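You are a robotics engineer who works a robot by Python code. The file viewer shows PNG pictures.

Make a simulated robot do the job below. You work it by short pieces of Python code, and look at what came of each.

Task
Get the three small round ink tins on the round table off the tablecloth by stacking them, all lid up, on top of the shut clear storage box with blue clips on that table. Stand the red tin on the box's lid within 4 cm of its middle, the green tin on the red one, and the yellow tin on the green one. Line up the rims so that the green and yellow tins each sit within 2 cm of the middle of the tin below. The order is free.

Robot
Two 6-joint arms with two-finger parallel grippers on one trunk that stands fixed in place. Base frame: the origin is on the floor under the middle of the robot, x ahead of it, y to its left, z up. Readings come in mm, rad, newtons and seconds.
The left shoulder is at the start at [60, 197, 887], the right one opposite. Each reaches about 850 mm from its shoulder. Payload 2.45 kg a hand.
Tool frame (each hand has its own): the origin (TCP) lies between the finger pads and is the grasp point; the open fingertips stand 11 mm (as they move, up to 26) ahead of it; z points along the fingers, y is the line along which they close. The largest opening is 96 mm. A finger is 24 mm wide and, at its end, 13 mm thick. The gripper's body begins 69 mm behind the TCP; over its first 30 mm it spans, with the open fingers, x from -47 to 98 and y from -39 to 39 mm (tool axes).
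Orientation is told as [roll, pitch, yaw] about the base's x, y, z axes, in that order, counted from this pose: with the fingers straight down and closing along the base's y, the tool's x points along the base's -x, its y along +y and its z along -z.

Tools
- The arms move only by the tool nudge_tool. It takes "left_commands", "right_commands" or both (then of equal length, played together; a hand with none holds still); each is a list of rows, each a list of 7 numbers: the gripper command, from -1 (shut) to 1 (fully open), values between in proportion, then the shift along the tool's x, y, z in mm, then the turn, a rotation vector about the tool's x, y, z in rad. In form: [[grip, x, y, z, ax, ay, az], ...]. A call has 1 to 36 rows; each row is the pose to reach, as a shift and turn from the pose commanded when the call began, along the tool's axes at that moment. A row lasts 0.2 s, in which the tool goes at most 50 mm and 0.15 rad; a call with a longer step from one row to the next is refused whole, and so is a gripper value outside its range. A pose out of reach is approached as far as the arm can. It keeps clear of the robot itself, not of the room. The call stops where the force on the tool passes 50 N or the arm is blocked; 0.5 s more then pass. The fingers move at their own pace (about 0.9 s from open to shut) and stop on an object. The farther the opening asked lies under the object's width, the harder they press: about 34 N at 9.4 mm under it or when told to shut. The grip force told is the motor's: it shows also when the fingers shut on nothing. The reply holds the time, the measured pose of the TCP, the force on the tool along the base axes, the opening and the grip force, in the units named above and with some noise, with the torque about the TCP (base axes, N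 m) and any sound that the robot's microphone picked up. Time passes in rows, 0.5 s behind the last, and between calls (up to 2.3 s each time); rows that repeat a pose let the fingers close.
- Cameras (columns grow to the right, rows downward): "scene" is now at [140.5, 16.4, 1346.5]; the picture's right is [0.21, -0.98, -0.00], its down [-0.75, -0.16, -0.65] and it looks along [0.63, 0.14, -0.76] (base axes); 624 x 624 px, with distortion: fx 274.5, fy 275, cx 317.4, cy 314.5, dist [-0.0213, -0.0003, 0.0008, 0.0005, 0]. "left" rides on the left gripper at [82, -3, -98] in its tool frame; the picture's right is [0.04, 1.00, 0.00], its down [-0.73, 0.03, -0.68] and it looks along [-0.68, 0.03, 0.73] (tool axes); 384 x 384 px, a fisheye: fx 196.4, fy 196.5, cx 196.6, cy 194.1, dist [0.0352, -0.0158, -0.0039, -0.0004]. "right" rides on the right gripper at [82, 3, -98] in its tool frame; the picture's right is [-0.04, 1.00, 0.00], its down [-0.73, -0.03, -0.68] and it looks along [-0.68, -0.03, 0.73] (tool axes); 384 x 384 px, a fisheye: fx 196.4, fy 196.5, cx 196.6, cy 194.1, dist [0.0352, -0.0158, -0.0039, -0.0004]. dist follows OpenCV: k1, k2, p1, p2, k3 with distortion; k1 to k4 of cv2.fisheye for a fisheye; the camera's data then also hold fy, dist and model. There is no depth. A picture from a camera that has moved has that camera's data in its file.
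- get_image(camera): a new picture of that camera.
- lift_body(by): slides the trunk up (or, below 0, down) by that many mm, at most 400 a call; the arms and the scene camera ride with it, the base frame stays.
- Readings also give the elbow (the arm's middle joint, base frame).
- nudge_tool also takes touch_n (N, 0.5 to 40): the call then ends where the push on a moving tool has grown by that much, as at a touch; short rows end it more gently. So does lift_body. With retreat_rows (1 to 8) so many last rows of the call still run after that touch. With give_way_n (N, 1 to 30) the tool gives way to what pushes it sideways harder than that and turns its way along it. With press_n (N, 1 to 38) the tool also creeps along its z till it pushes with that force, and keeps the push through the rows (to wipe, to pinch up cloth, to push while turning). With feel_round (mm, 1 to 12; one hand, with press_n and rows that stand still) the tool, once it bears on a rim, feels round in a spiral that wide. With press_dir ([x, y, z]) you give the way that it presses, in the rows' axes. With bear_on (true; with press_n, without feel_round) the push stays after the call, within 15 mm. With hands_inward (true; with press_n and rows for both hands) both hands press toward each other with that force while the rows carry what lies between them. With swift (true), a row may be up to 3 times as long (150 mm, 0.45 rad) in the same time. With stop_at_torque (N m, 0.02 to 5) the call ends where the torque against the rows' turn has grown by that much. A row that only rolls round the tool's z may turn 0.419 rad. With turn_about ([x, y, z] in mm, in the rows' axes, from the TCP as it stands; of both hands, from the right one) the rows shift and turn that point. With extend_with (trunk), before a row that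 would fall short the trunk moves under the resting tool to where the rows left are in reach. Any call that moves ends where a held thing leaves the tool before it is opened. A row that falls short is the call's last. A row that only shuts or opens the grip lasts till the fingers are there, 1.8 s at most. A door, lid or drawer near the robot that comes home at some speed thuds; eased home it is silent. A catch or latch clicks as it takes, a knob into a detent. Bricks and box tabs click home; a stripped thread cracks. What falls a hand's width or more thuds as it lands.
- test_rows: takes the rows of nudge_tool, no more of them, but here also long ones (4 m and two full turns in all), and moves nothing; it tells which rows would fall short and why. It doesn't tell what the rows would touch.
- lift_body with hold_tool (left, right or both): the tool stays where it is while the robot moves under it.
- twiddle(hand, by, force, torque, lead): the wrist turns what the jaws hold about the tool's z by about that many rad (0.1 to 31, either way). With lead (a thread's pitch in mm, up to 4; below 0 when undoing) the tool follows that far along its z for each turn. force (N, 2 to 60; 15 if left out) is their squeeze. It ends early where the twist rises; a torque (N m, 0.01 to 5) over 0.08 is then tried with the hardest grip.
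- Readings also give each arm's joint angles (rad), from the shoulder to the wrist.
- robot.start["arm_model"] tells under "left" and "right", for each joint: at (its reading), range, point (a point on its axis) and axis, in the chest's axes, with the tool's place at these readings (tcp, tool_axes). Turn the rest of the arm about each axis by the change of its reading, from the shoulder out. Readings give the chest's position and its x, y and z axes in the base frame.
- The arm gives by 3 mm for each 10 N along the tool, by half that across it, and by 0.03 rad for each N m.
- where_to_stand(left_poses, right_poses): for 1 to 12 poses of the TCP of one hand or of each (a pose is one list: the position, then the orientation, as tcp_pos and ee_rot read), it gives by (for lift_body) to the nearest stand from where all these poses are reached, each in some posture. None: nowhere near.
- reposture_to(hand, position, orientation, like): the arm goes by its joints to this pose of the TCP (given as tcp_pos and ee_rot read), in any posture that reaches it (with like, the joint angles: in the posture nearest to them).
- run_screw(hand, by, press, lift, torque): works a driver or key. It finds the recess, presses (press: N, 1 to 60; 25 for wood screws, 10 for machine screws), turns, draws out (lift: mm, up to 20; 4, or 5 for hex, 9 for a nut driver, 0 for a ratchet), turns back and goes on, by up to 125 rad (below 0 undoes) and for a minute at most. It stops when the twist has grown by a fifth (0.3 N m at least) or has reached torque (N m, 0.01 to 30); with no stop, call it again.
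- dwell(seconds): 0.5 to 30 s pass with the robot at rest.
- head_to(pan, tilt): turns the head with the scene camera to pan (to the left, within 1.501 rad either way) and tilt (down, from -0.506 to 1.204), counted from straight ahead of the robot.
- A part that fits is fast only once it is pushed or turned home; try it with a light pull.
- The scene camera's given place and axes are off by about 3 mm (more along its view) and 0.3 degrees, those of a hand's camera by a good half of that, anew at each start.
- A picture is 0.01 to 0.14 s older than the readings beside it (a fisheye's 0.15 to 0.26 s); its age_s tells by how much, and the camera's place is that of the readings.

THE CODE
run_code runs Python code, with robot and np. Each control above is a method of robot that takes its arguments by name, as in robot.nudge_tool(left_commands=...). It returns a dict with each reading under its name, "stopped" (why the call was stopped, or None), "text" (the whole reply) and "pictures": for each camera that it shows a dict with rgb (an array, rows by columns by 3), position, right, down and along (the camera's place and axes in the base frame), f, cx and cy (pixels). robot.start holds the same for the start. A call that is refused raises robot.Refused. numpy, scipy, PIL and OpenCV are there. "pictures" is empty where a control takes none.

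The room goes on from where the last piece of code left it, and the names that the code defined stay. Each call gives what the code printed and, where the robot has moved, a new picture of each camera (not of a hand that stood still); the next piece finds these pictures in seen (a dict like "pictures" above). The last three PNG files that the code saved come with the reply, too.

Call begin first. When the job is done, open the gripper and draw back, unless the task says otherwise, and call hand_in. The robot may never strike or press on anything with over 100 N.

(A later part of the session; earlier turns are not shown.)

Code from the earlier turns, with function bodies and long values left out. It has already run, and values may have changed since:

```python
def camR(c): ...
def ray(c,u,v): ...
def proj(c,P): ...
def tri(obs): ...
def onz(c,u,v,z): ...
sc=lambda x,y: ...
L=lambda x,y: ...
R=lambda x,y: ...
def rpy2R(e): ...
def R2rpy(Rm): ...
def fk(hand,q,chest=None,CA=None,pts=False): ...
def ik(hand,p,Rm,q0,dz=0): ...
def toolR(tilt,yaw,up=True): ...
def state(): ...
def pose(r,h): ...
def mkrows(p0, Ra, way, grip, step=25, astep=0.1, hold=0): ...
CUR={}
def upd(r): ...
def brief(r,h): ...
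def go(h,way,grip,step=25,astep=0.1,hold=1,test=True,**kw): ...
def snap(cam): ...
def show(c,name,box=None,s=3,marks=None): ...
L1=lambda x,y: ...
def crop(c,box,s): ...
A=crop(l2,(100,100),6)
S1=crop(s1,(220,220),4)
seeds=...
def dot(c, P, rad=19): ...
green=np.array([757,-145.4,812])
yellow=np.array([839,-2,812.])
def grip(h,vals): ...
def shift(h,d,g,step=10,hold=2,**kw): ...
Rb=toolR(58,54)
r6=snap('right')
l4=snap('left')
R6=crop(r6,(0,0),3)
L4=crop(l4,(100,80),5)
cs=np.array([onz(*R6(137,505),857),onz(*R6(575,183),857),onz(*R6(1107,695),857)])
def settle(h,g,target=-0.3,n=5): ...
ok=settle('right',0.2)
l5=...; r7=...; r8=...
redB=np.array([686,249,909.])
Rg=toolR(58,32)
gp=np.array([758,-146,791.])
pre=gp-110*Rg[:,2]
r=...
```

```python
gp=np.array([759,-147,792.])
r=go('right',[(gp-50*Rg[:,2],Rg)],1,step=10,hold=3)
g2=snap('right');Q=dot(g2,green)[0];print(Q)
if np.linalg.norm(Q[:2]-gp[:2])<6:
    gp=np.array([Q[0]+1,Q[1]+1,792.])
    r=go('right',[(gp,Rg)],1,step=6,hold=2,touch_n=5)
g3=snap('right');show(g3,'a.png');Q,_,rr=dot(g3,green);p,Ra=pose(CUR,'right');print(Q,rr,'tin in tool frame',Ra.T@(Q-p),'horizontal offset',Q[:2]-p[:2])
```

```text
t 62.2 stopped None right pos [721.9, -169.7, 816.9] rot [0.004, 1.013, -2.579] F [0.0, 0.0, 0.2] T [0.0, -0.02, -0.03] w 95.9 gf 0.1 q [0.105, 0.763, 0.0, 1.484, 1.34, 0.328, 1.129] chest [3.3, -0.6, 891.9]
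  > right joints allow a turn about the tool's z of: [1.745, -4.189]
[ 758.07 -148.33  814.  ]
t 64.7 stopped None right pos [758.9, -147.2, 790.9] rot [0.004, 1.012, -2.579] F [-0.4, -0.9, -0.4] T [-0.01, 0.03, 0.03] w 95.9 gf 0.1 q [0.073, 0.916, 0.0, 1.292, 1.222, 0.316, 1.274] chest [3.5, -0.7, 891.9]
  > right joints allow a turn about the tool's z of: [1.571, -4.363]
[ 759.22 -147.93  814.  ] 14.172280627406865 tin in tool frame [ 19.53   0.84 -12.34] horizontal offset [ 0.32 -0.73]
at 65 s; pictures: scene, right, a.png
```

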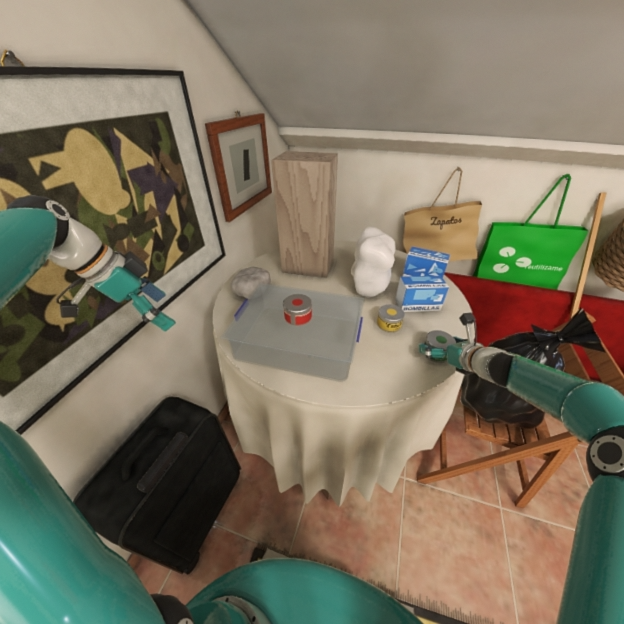

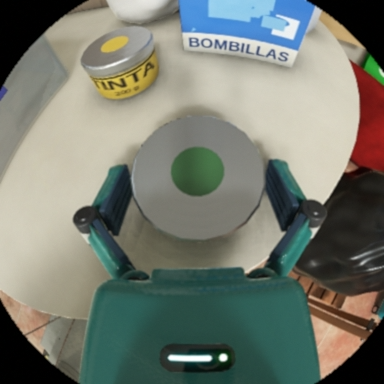

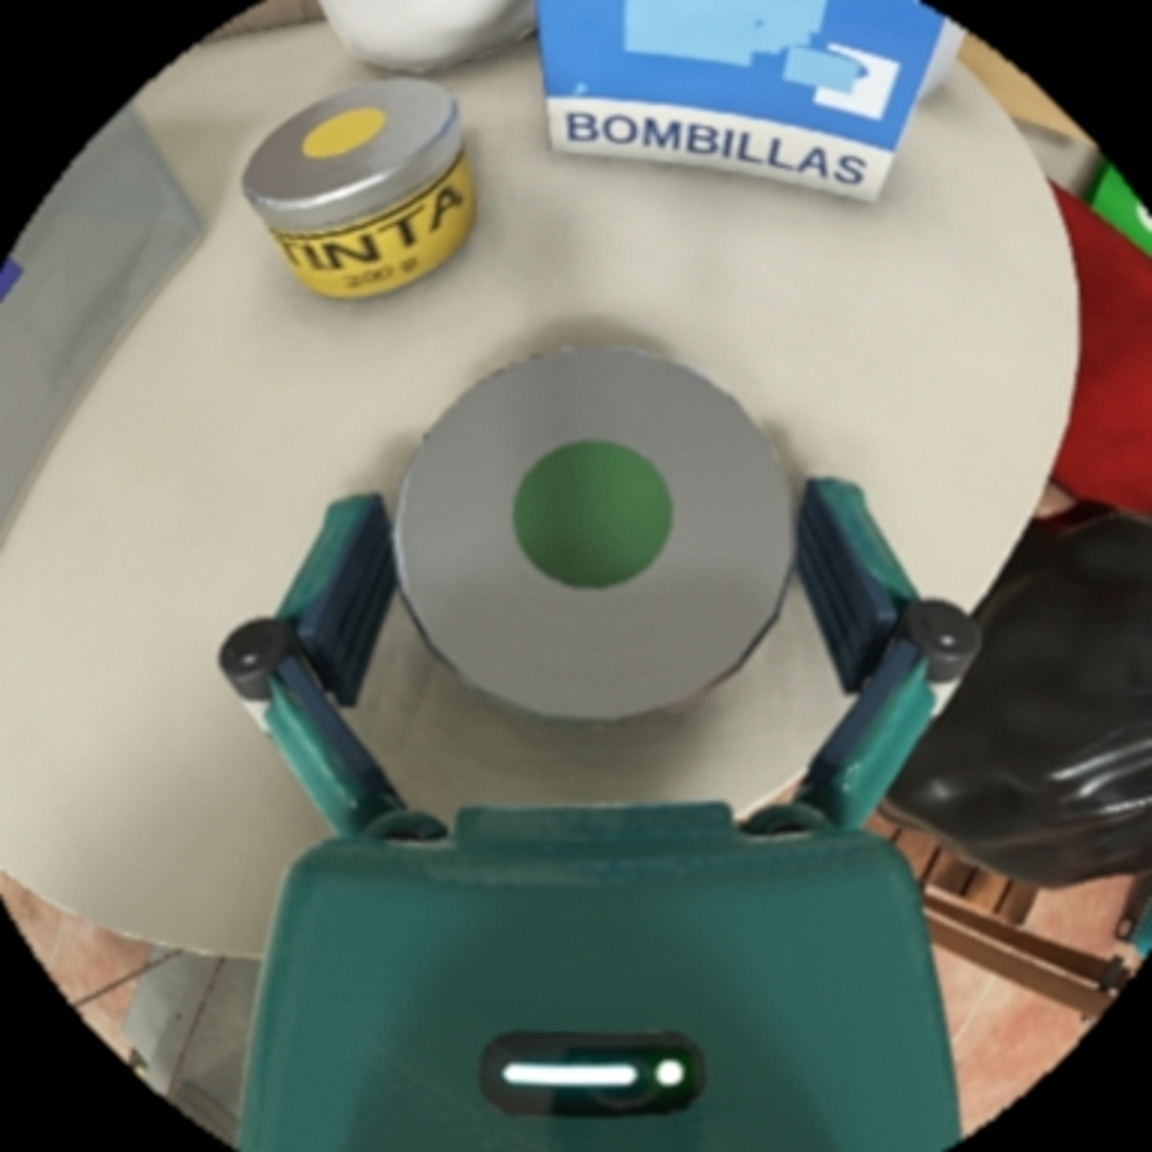

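```python
r=shift('right',[0.9,0.5,0],1,hold=1)
r=grip('right',[0.85,0.7,0.6,0.5,0.4,0.3,0.2,0.2,0.2])
pg_green=pose(CUR,'right')
r=shift('right',[0,0,70],0.2,step=8,hold=3)
g4=snap('right')
if 72<r['right_width']<82 and r['right_contact_force'][2]<-1 and not r['stopped']:
    r=upd(robot.lift_body(by=120));brief(r,'right')
    hb=np.array([np.cos(np.radians(54)),np.sin(np.radians(54)),0])
    r=go('right',[(np.array([685,249.5,975])-105*hb,Rb)],0.2,step=16,hold=3)
    g5=snap('right');show(g5,'a.png')
```

```text
t 65.2 stopped None right pos [760.7, -147.1, 790.3] rot [0.003, 1.012, -2.581] F [0.2, 0.6, 1.0] T [-0.02, -0.01, 0.03] w 95.9 gf 0.1 q [0.073, 0.922, 0.0, 1.279, 1.203, 0.319, 1.295] chest [3.7, -0.6, 891.9]
  > right joints allow a turn about the tool's z of: [1.571, -4.363]
t 68.7 stopped None right pos [759.5, -147.3, 793.0] rot [-0.001, 1.008, -2.582] F [0.4, 0.6, 0.7] T [0.02, 0.06, -0.03] w 76.9 gf 32.5 q [0.073, 0.92, 0.0, 1.278, 1.182, 0.321, 1.318] chest [3.6, -0.6, 891.9]
  > right joints allow a turn about the tool's z of: [1.571, -4.363]
t 71.2 stopped None right pos [762.8, -148.0, 860.8] rot [-0.001, 1.008, -2.584] F [0.3, 0.4, -2.9] T [-0.02, 0.0, 0.0] w 76.9 gf 32.2 q [0.031, 0.824, 0.0, 1.227, 0.813, 0.37, 1.733] chest [4.0, -0.0, 891.0]
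  > right joints allow a turn about the tool's z of: [1.222, -4.712]
t 73.2 stopped None right pos [760.9, -148.5, 980.2] rot [-0.001, 1.008, -2.584] F [0.4, 0.7, -2.6] T [0.03, -0.04, 0.01] w 76.9 gf 32.2 q [0.031, 0.822, 0.0, 1.23, 0.813, 0.37, 1.731] chest [3.9, 0.5, 1011.2]
t 79.0 stopped None right pos [623.4, 163.2, 978.9] rot [-0.003, 1.012, -2.208] F [0.7, -0.6, -1.6] T [0.01, 0.01, 0.02] w 76.9 gf 32.7 q [-0.466, 0.866, 0.0, 1.504, 1.367, 0.192, 1.269] chest [3.2, -0.6, 1012.6]
  > right joints allow a turn about the tool's z of: [1.745, -4.363]
at 79 s; pictures: scene, right, left, a.png
```

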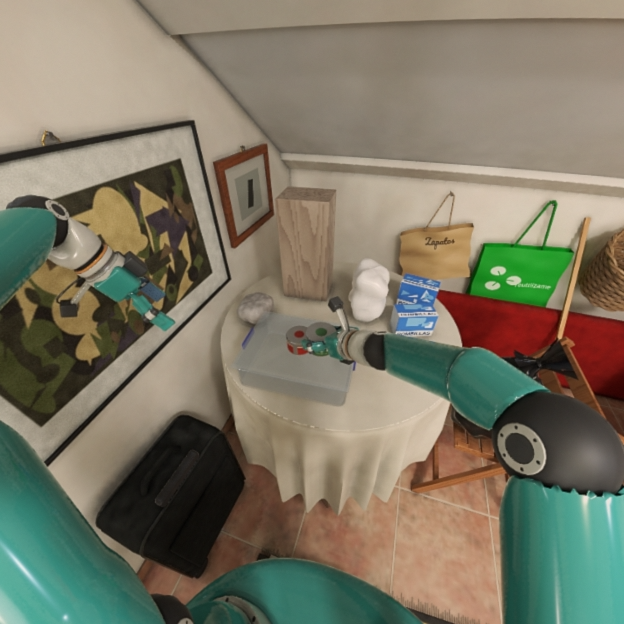

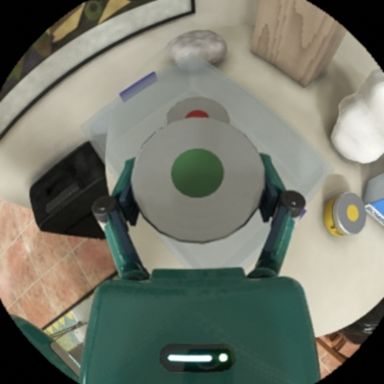

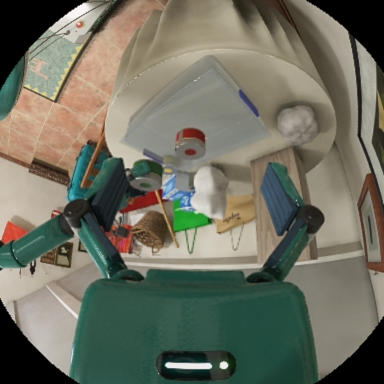

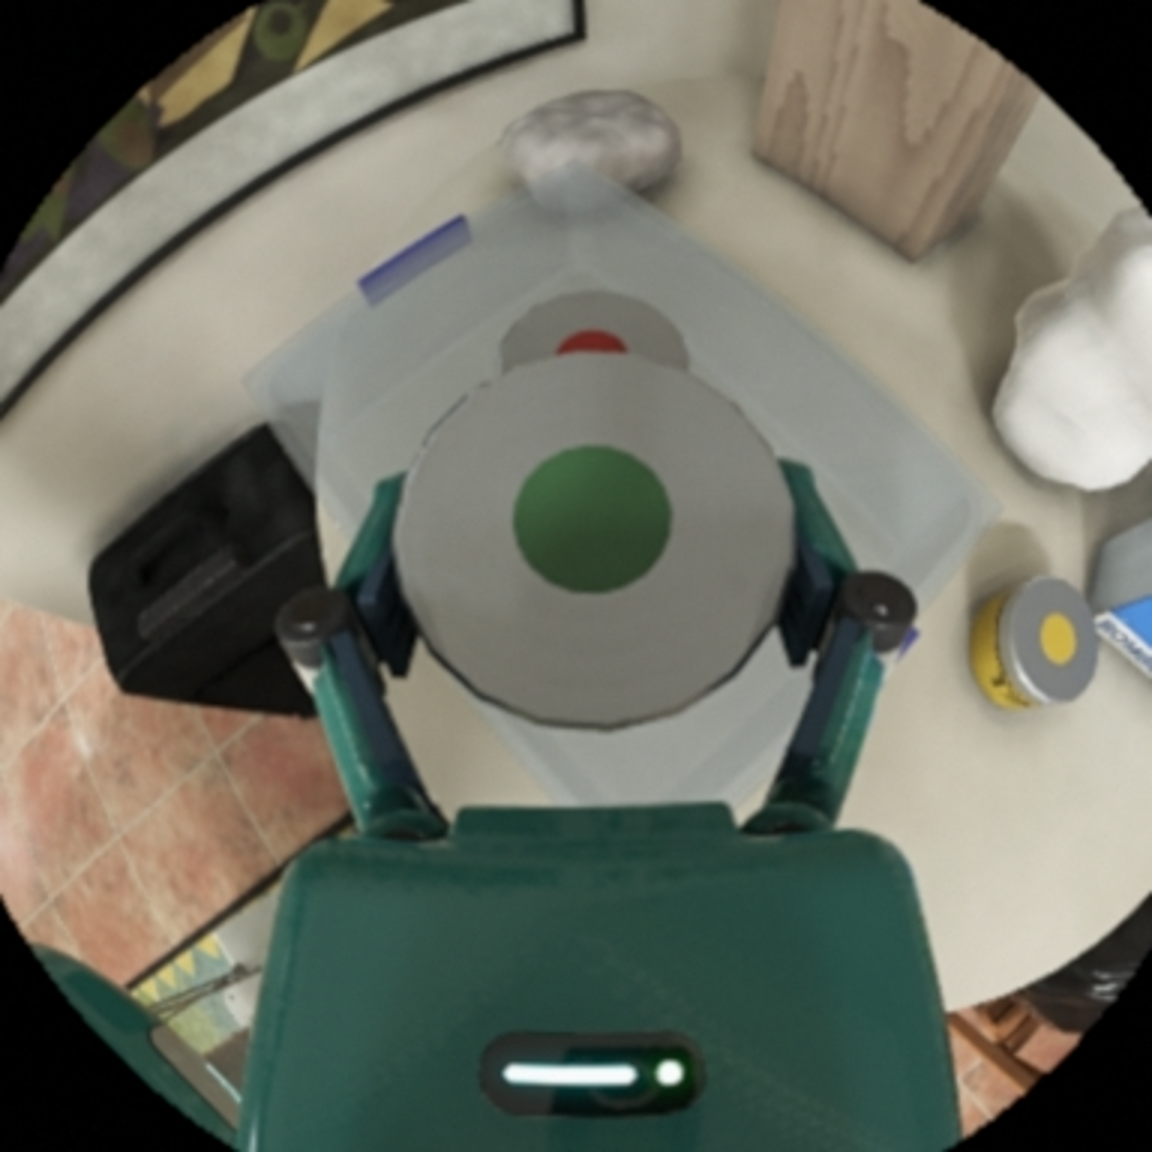

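```python
tgt=np.array([685.5,249.2])
r=go('right',[([*tgt,972],Rb),([*tgt,949],Rb)],0.2,step=10,hold=3)
r=go('right',[([*tgt,948],Rb)],0.2,hold=3)
def ring(P,rad=38.5,n=36):
    a=np.linspace(0,2*np.pi,n,endpoint=False);return np.stack([P[0]+rad*np.cos(a),P[1]+rad*np.sin(a),np.full(n,P[2])],1)
l6=snap('left');show(l6,'c.png',(140,110,240,210),8)
s3=snap('scene');show(s3,'b.png',(260,295,360,375),9)
g6=snap('right');p,Ra=pose(CUR,'right');print(dot(g6,np.array([*tgt,p[2]+22]))[0::2])
```

```text
t 83.2 stopped None right pos [684.5, 249.0, 946.4] rot [0.006, 1.016, -2.19] F [0.0, -0.3, -2.1] T [0.0, 0.03, -0.02] w 76.9 gf 32.9 q [-0.522, 1.251, 0.0, 0.88, 0.532, 0.312, 2.155] chest [3.5, -0.4, 1012.6]
  > right joints allow a turn about the tool's z of: [0.873, -5.236]
t 84.1 stopped None right pos [685.0, 250.2, 949.0] rot [-0.009, 1.007, -2.199] F [0.4, -0.6, -2.8] T [0.04, 0.02, 0.0] w 76.9 gf 32.5 q [-0.525, 1.258, 0.0, 0.848, 0.476, 0.339, 2.22] chest [3.4, -0.4, 1012.6]
  > right joints allow a turn about the tool's z of: [0.698, -5.236]
(array([685.22, 249.7 , 971.  ]), np.float64(14.13573595720699))
at 84 s; pictures: scene, right, c.png, b.png
```

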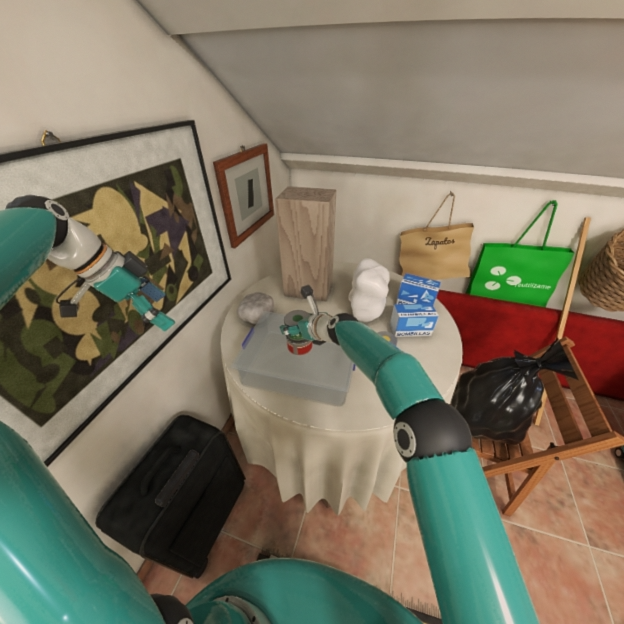

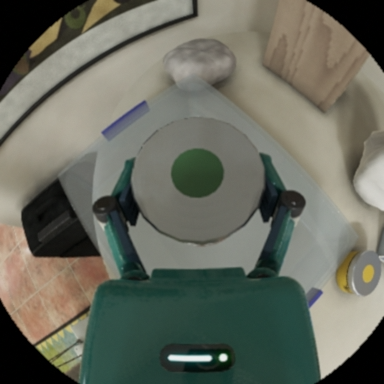

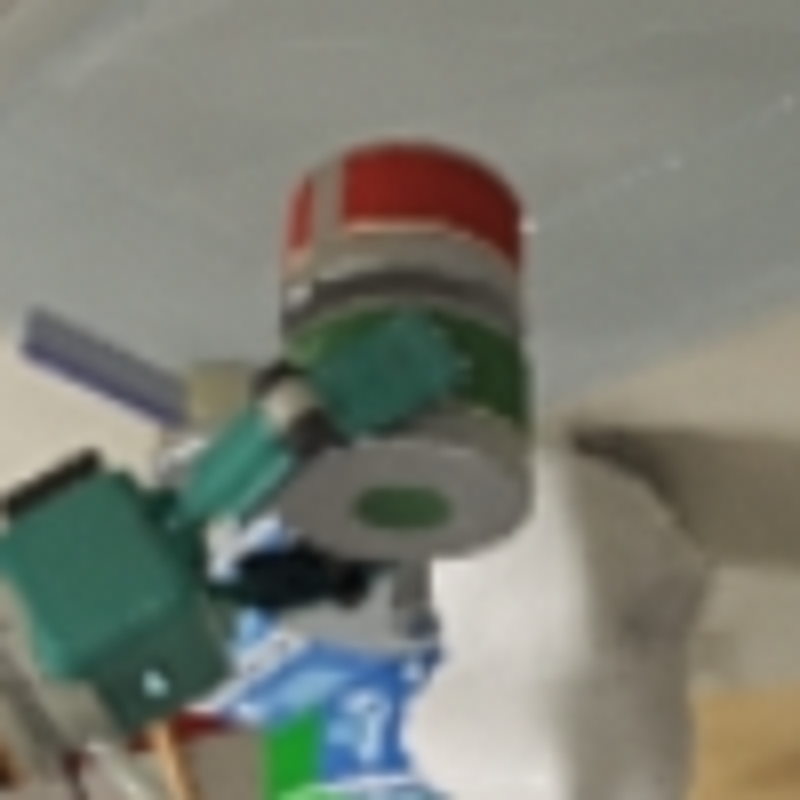

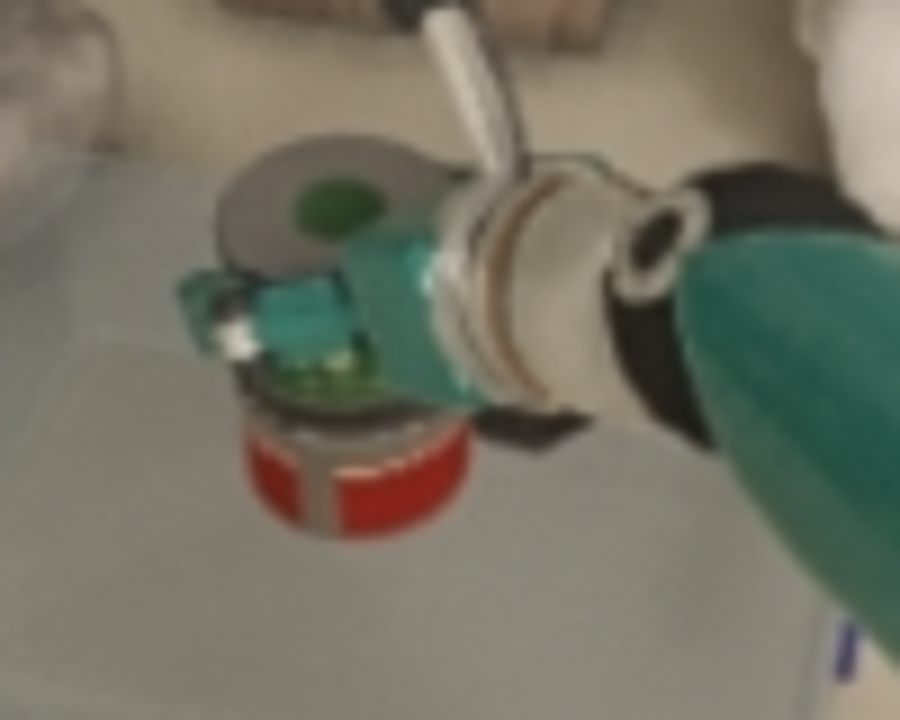

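```python
r=shift('right',[0,-0.5,-22],0.2,step=1.2,hold=0,touch_n=3)
r=upd(robot.dwell(seconds=0.6));brief(r,'right')
ok=settle('right',0.2)
print(ok)
if ok and 930<CUR['right_tcp_pos'][2]<942:
    pl_green=pose(CUR,'right')
    r=grip('right',[0.45,0.55,0.65,0.75,0.85,1,1,1])
    g7=snap('right')
    r=shift('right',-70*Rb[:,2],1,step=8,hold=1,touch_n=5)
    g8=snap('right');show(g8,'a.png')
l7=snap('left');show(l7,'c.png',(140,110,240,210),8)
```

```text
t 87.0 stopped stopped in row 12 (right hand): the force on the tool changed by as much as was asked; the commanded pose now lies on the row's line, as far along as the tool got right pos [686.7, 251.3, 939.1] rot [-0.002, 1.006, -2.199] F [0.4, 0.1, -0.2] T [-0.03, -0.05, -0.04] w 76.9 gf 32.1 q [-0.522, 1.274, 0.0, 0.852, 0.506, 0.325, 2.185] chest [3.3, -0.4, 1012.5]
  > right joints allow a turn about the tool's z of: [0.698, -5.236]
  > stopped in row 12 (right hand): the force on the tool changed by as much as was asked; the commanded pose now lies on the row's line, as far along as the tool got
t 87.6 stopped None right pos [686.7, 251.4, 939.1] rot [-0.002, 1.006, -2.199] F [-0.3, 0.4, -1.6] T [-0.03, -0.06, 0.01] w 76.9 gf 32.4 q [-0.522, 1.274, 0.0, 0.85, 0.506, 0.325, 2.185] chest [3.3, -0.4, 1012.6]
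settle [686.6, 251.6, 939.0] [0.9, -0.5, 0.4] [-0.06, -0.02, 0.01]
True
t 91.1 stopped None right pos [685.7, 252.7, 939.3] rot [-0.012, 1.014, -2.206] F [-1.2, 0.4, 0.1] T [0.02, -0.01, -0.03] w 96.2 gf 0.1 q [-0.52, 1.272, 0.0, 0.862, 0.545, 0.314, 2.152] chest [3.1, -0.4, 1012.6]
  > right joints allow a turn about the tool's z of: [0.698, -5.236]
t 94.5 stopped None right pos [652.1, 202.1, 975.4] rot [-0.012, 1.014, -2.206] F [0.9, -0.4, -0.1] T [-0.02, 0.02, 0.03] w 96.2 gf 0.0 q [-0.497, 1.009, 0.0, 1.255, 0.892, 0.227, 1.777] chest [3.0, -0.5, 1012.6]
  > right joints allow a turn about the tool's z of: [1.222, -4.887]
at 94 s; pictures: scene, right, a.png, c.png
```

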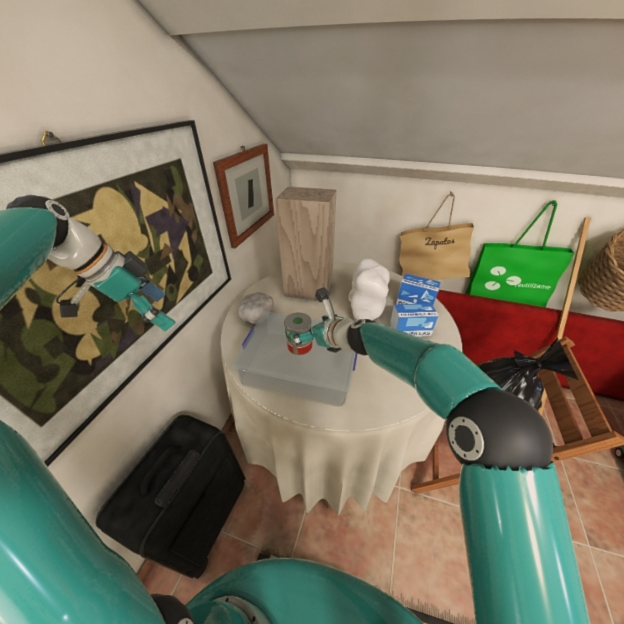

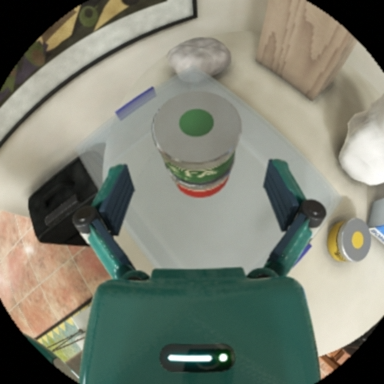

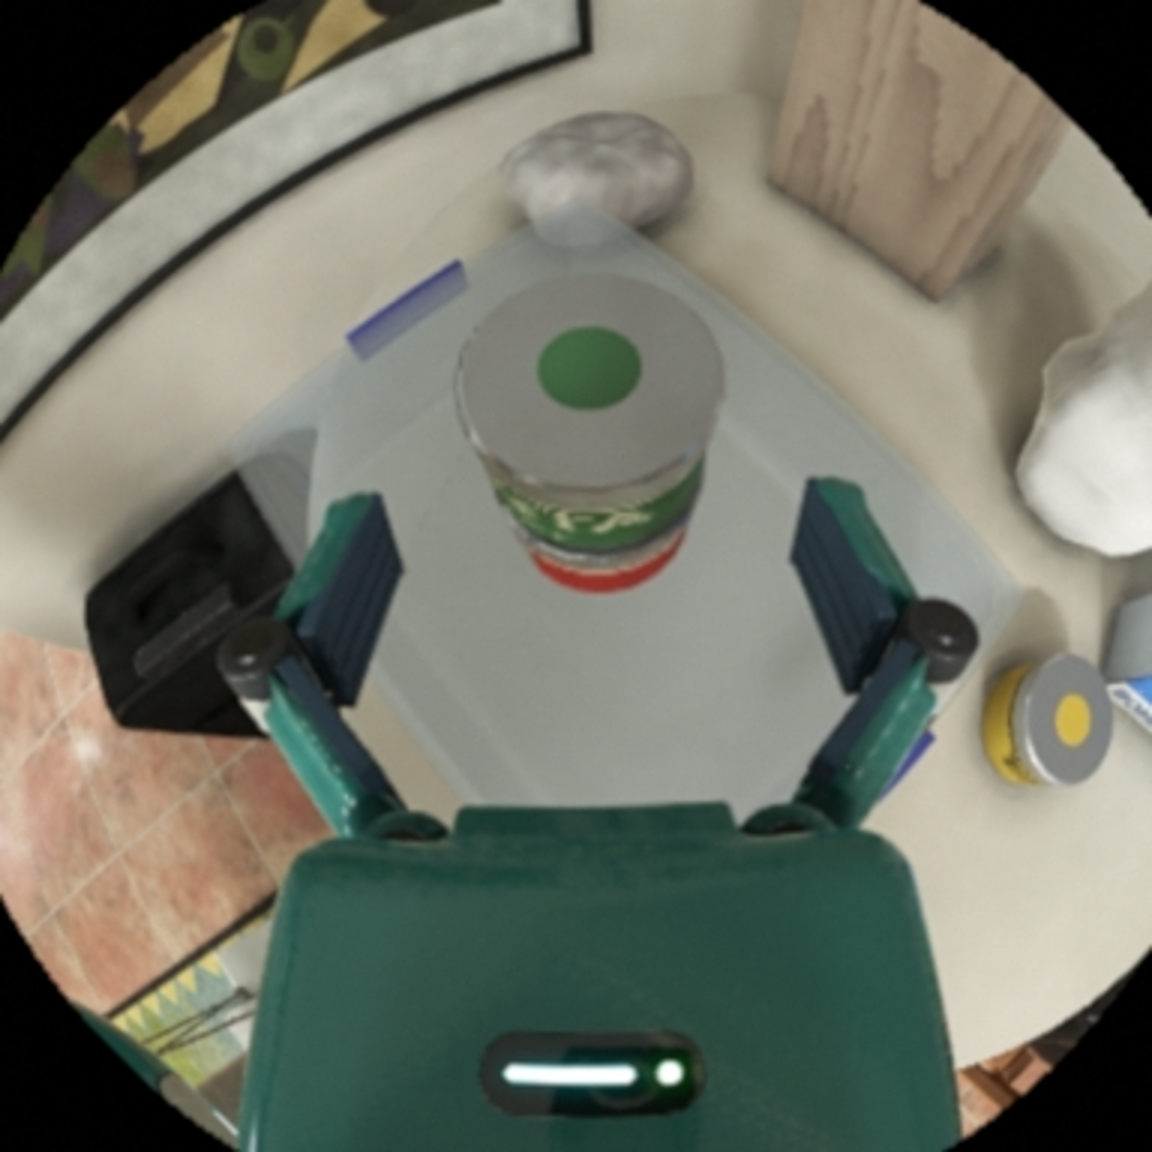

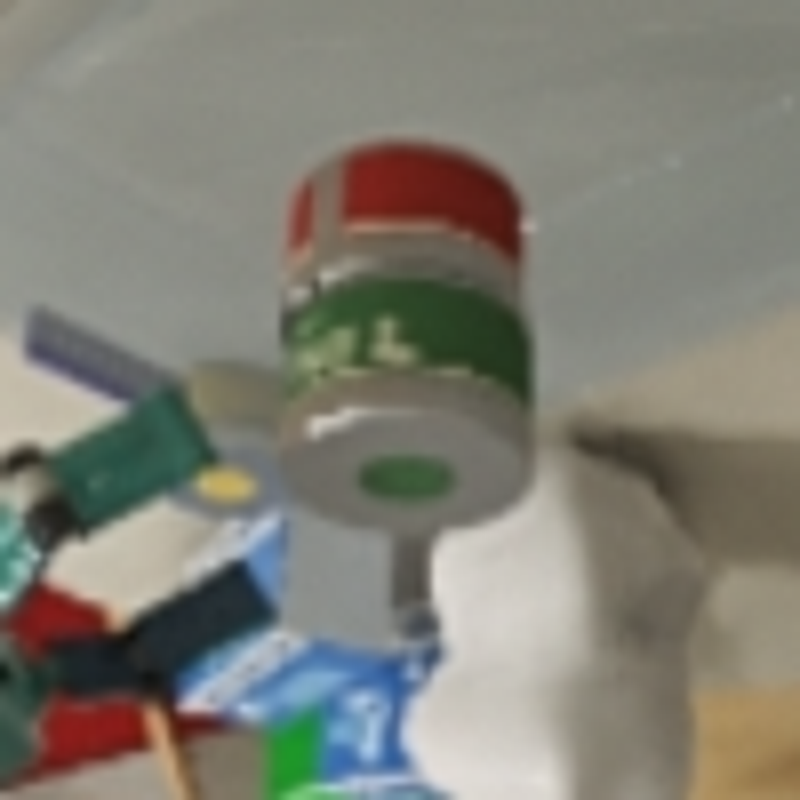

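```python
greenB=np.array([686,251,958.])
print(dot(g7,greenB)[0::2],dot(g8,greenB)[0::2],dot(l7,greenB)[0::2]);print(tri([dot(c,greenB)[1] for c in (g7,g8,l7)]))
Ry=toolR(65,29)
gp=np.array([840,-3,792.])
for dz in (0,):
    print(ik('right',gp,Ry,seeds['++'],dz), ik('right',gp+[0,0,50],Ry,seeds['++'],dz))
pre=gp-110*Ry[:,2]
r=go('right',[([625,140,1000],Rb),(pre+[0,0,135],Ry)],1,step=20,hold=1)
if r and not r['stopped']:
    r=upd(robot.lift_body(by=-120));brief(r,'right')
    r=go('right',[(pre,Ry)],1,step=10,hold=3)
    y1=snap('right');show(y1,'a.png');yellow[2]=814;print(dot(y1,yellow)[0::2])
```

```text
(array([686.75, 251.92, 958.  ]), np.float64(14.671641371427686)) (array([687.02, 252.65, 958.  ]), np.float64(14.540885182738462)) (array([684.1 , 253.09, 958.  ]), np.float64(13.303394180365686))
(array([686.5, 252.1, 957.4]), [0.3, 0.9, 1.1])
(array([-0.15,  1.34,  0.  ,  0.62,  0.65,  0.25,  2.04]), np.float64(3.534469200853356e-13)) (array([-0.17,  1.28,  0.  ,  0.58,  0.42,  0.32,  2.29]), np.float64(3.910156251874393e-13))
t 98.8 stopped None right pos [752.4, -49.1, 975.2] rot [0.015, 1.128, -2.623] F [0.0, 0.0, 0.5] T [0.01, -0.02, -0.02] w 96.2 gf 0.2 q [-0.134, 0.85, 0.0, 1.414, 2.168, 0.188, 0.487] chest [3.1, -0.5, 1012.6]
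  > right joints allow a turn about the tool's z of: [2.443, -3.491]
t 100.8 stopped None right pos [750.8, -49.1, 855.7] rot [0.015, 1.13, -2.623] F [-0.7, -0.3, -0.1] T [0.02, 0.03, -0.02] w 96.2 gf 0.0 q [-0.133, 0.852, 0.0, 1.414, 2.169, 0.19, 0.485] chest [3.1, -0.4, 892.8]
t 102.0 stopped None right pos [753.6, -53.0, 835.9] rot [-0.004, 1.138, -2.643] F [0.0, 0.2, -0.2] T [0.01, -0.02, 0.05] w 96.2 gf 0.1 q [-0.113, 0.88, 0.0, 1.426, 2.267, 0.234, 0.379] chest [5.6, 0.6, 891.9]
  > right joints allow a turn about the tool's z of: [2.618, -3.491]
(array([838.66,  -3.42, 814.  ]), np.float64(14.408942475538497))
at 102 s; pictures: scene, right, left, a.png
```

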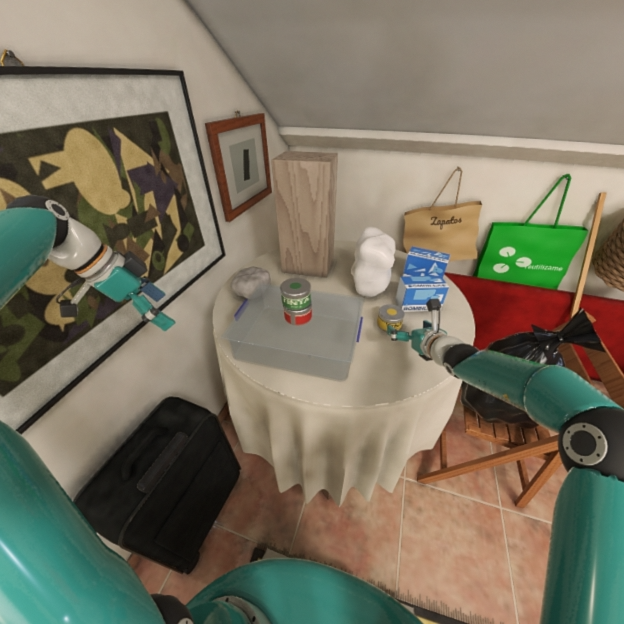

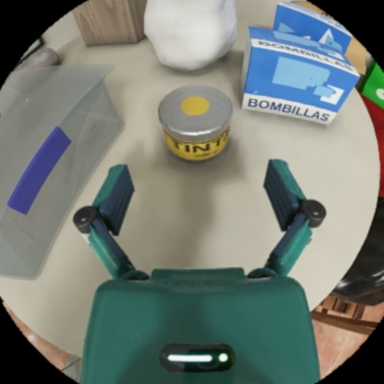

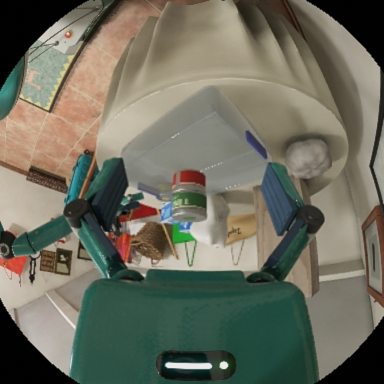

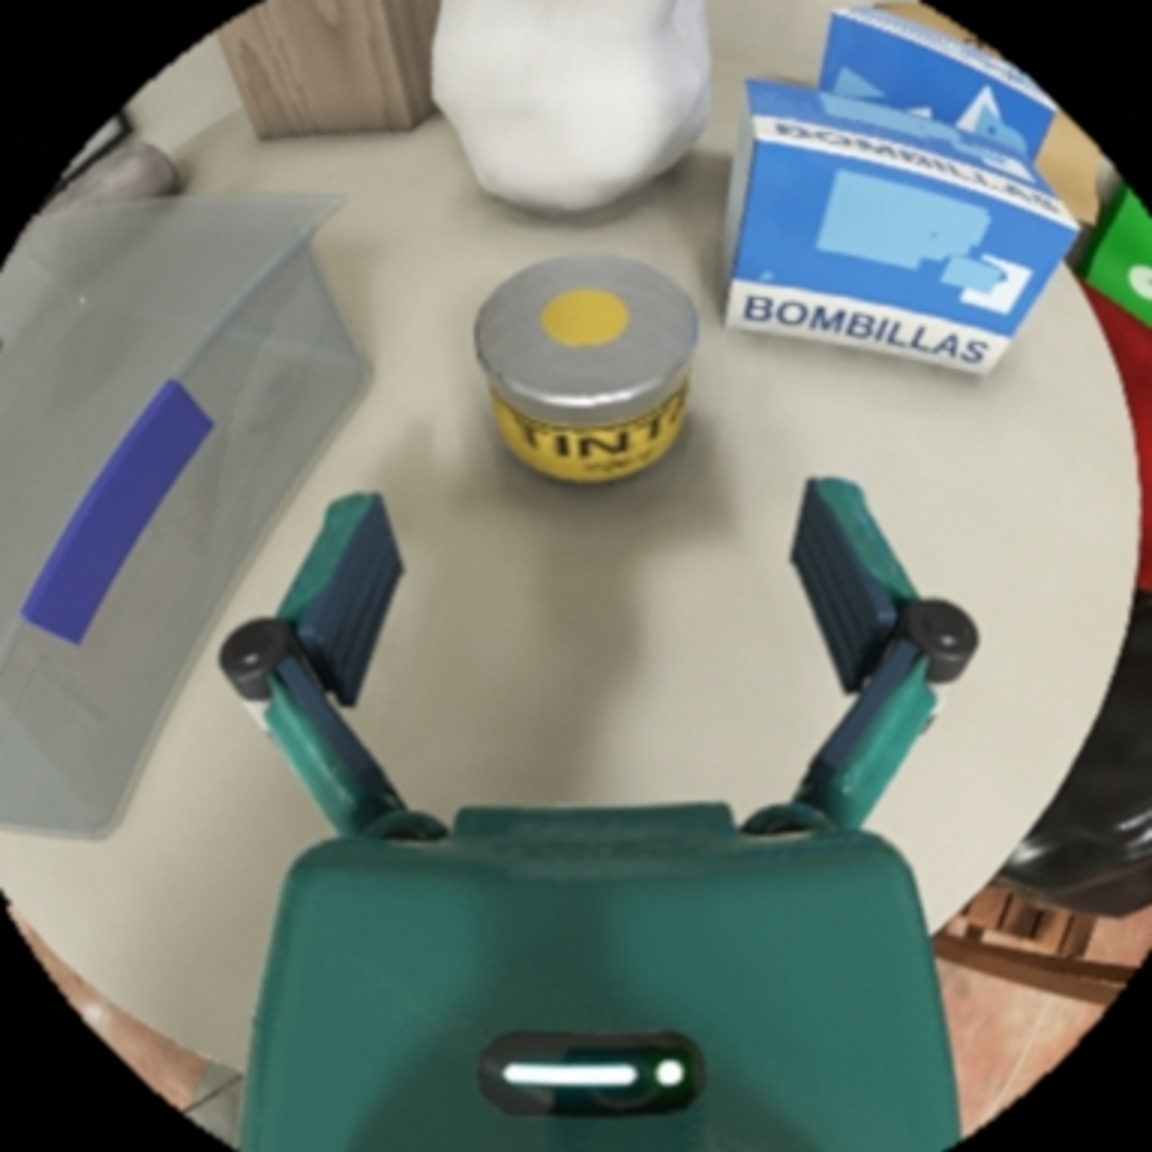

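```python
gp=np.array([839.5,-2.5,792.5])
r=go('right',[(gp-52*Ry[:,2],Ry)],1,step=8,hold=3,touch_n=5)
y2=snap('right');Q=dot(y2,yellow)[0];print(Q)
if np.linalg.norm(Q[:2]-gp[:2])<6 and not r['stopped']:
    gp=np.array([Q[0]+1,Q[1]+1,792.])
    r=go('right',[(gp,Ry)],1,step=5,hold=2,touch_n=5)
y3=snap('right');show(y3,'a.png');Q,_,rr=dot(y3,yellow);p,Ra=pose(CUR,'right');print(Q,rr,'tin in tool frame',Ra.T@(Q-p),'horizontal offset',Q[:2]-p[:2])
```

```text
t 105.0 stopped None right pos [799.0, -25.3, 815.9] rot [-0.005, 1.136, -2.635] F [0.4, 0.8, 0.2] T [0.06, 0.01, 0.0] w 96.2 gf 0.0 q [-0.136, 1.077, 0.0, 1.101, 1.695, 0.169, 0.972] chest [5.5, 0.6, 891.9]
  > right joints allow a turn about the tool's z of: [2.094, -4.014]
[838.74  -3.41 814.  ]
t 108.5 stopped None right pos [838.9, -1.9, 791.3] rot [-0.005, 1.133, -2.64] F [0.1, 0.7, -0.4] T [-0.01, 0.02, 0.02] w 96.2 gf 0.0 q [-0.15, 1.318, 0.0, 0.681, 0.764, 0.213, 1.927] chest [5.7, 0.6, 891.9]
  > right joints allow a turn about the tool's z of: [1.047, -4.887]
[840.83  -3.89 814.  ] 14.568222836469877 tin in tool frame [20.87  2.63 -8.97] horizontal offset [ 1.93 -1.99]
at 108 s; pictures: scene, right, a.png
```

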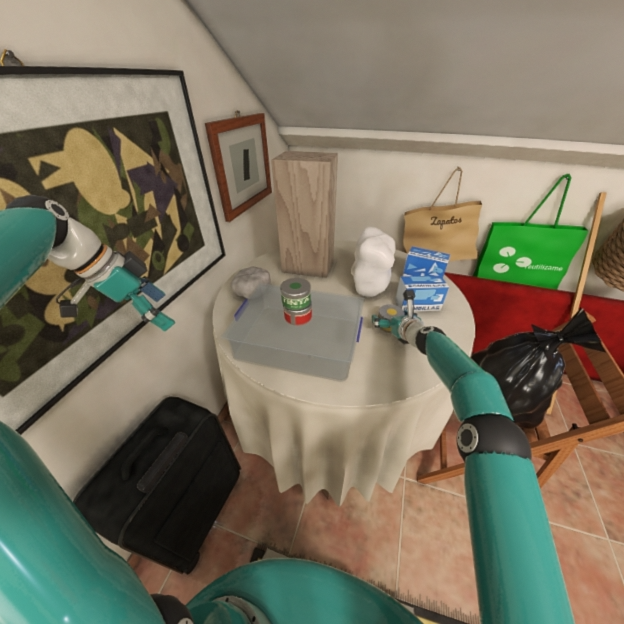

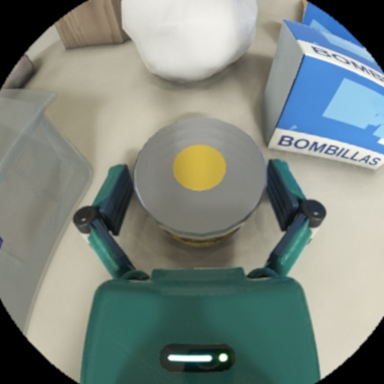

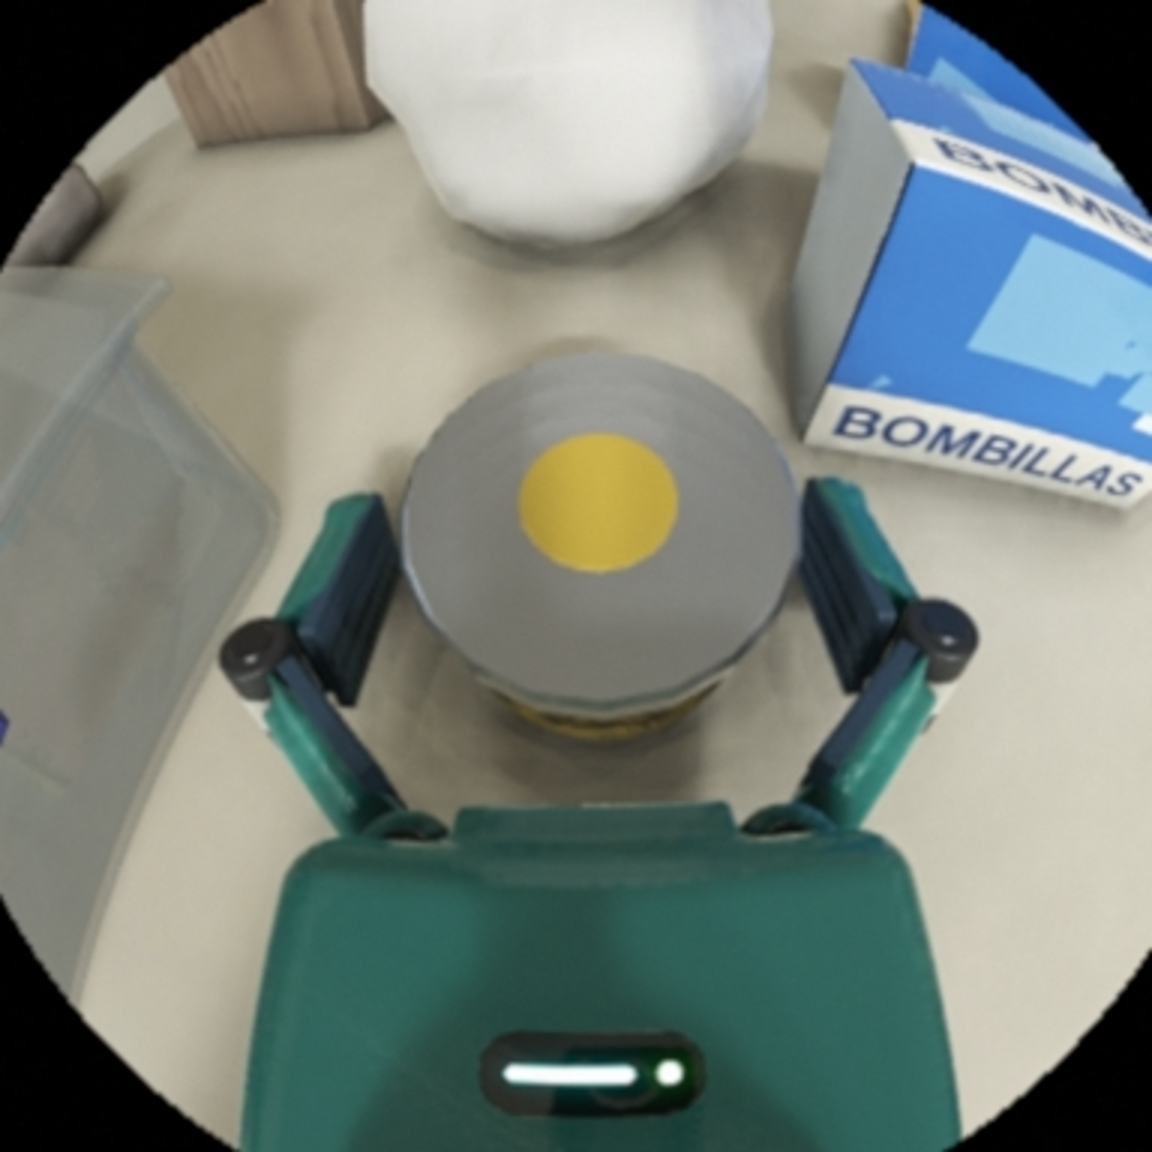

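```python
r=shift('right',[1.5,-0.7,0],1,hold=1)
r=grip('right',[0.85,0.7,0.6,0.5,0.4,0.3,0.2,0.2,0.2])
pg_yel=pose(CUR,'right')
p,Ra=pose(CUR,'right')
r=go('right',[(p+[0,0,22],Ra),(p+[-35,-18,70],Ra)],0.2,step=8,hold=3)
y4=snap('right')
Rb2=toolR(65,57)
if r and 72<r['right_width']<82 and r['right_contact_force'][2]<-1 and not r['stopped']:
    r=upd(robot.lift_body(by=170));brief(r,'right')
    hb=np.array([np.cos(np.radians(57)),np.sin(np.radians(57)),0])
    r=go('right',[(np.array([686,251,1028])-105*hb,Rb2)],0.2,step=14,hold=3)
y5=snap('right');show(y5,'a.png')
p,Ra=pose(CUR,'right');Q=dot(y5,p+[0,0,22])[0];print(Q,Q-p)
```

```text
t 108.9 stopped None right pos [840.8, -2.6, 792.8] rot [-0.005, 1.133, -2.641] F [1.3, 0.5, -1.4] T [-0.03, 0.02, 0.0] w 96.2 gf 0.0 q [-0.148, 1.323, 0.0, 0.663, 0.735, 0.223, 1.958] chest [5.7, 0.6, 891.9]
  > right joints allow a turn about the tool's z of: [1.047, -5.061]
t 111.8 stopped None right pos [840.4, -3.7, 792.0] rot [0.013, 1.134, -2.626] F [-1.2, 0.9, 0.8] T [0.03, -0.03, -0.02] w 77.7 gf 32.8 q [-0.148, 1.323, 0.0, 0.668, 0.738, 0.216, 1.946] chest [5.5, 0.7, 891.9]
  > right joints allow a turn about the tool's z of: [1.047, -5.061]
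t 115.2 stopped None right pos [805.1, -21.4, 862.6] rot [0.013, 1.133, -2.626] F [0.2, 0.4, -2.5] T [-0.01, 0.0, 0.02] w 77.7 gf 32.2 q [-0.173, 1.033, 0.0, 1.035, 0.979, 0.15, 1.712] chest [6.0, 0.6, 891.9]
  > right joints allow a turn about the tool's z of: [1.222, -4.712]
t 117.8 stopped None right pos [807.1, -20.1, 1030.7] rot [0.012, 1.129, -2.626] F [0.1, -0.7, -2.7] T [-0.01, 0.02, 0.01] w 77.7 gf 33.1 q [-0.173, 1.037, 0.0, 1.03, 0.972, 0.15, 1.719] chest [5.3, -0.1, 1062.1]
t 123.1 stopped None right pos [627.3, 163.8, 1030.6] rot [-0.005, 1.135, -2.148] F [0.4, -0.5, -3.0] T [-0.03, 0.0, 0.0] w 77.7 gf 32.8 q [-0.417, 0.883, 0.0, 1.534, 1.799, 0.339, 0.778] chest [4.7, 1.5, 1062.1]
  > right joints allow a turn about the tool's z of: [2.269, -3.84]
[ 626.92  162.02 1052.6 ] [-0.38 -1.78 22.  ]
at 123 s; pictures: scene, right, left, a.png
```

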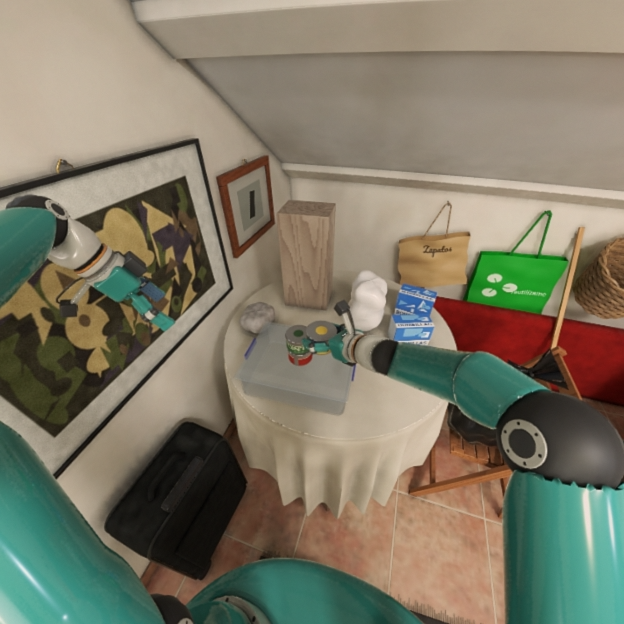

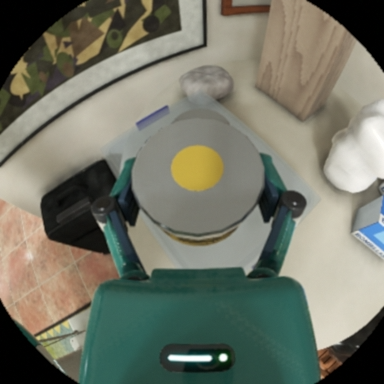

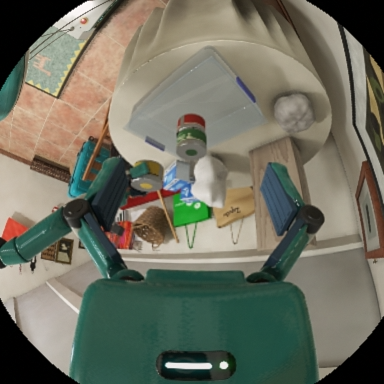

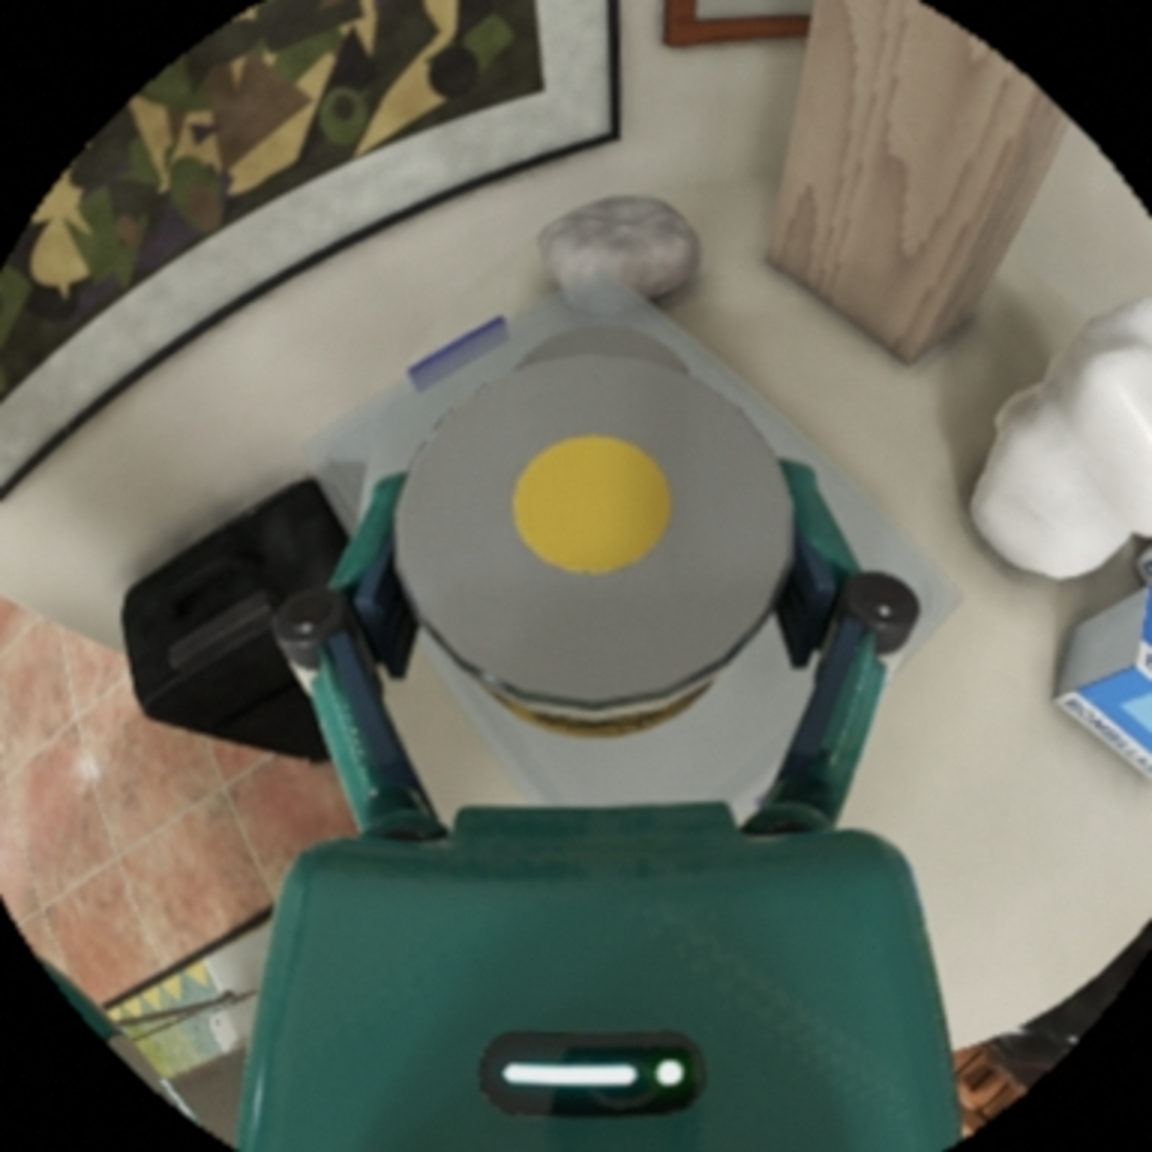

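```python
tgt=np.array([686,251.])
r=go('right',[([*tgt,1024],Rb2),([*tgt,1002],Rb2)],0.2,step=10,hold=3)
r=go('right',[([*tgt,1000],Rb2)],0.2,hold=3)
l8=snap('left');show(l8,'c.png',(140,100,240,200),8)
s4=snap('scene');show(s4,'b.png',(260,300,360,380),9)
y6=snap('right');p,Ra=pose(CUR,'right');print(dot(y6,np.array([*tgt,p[2]+22]))[0::2])
```

```text
t 126.7 stopped None right pos [687.4, 250.0, 1002.4] rot [0.004, 1.138, -2.148] F [0.0, 0.1, -1.9] T [-0.02, 0.02, -0.02] w 77.7 gf 32.6 q [-0.492, 1.243, 0.0, 0.948, 1.147, 0.295, 1.517] chest [4.8, 1.5, 1062.1]
  > right joints allow a turn about the tool's z of: [1.396, -4.538]
t 128.1 stopped None right pos [685.7, 251.6, 1000.5] rot [0.003, 1.137, -2.141] F [-0.3, -0.7, -1.8] T [0.0, 0.01, 0.02] w 77.7 gf 32.8 q [-0.49, 1.241, 0.0, 0.953, 1.155, 0.304, 1.503] chest [5.0, 1.5, 1062.1]
  > right joints allow a turn about the tool's z of: [1.396, -4.538]
(array([ 685.1 ,  248.79, 1022.5 ]), np.float64(14.323083524348139))
at 128 s; pictures: scene, right, c.png, b.png
```

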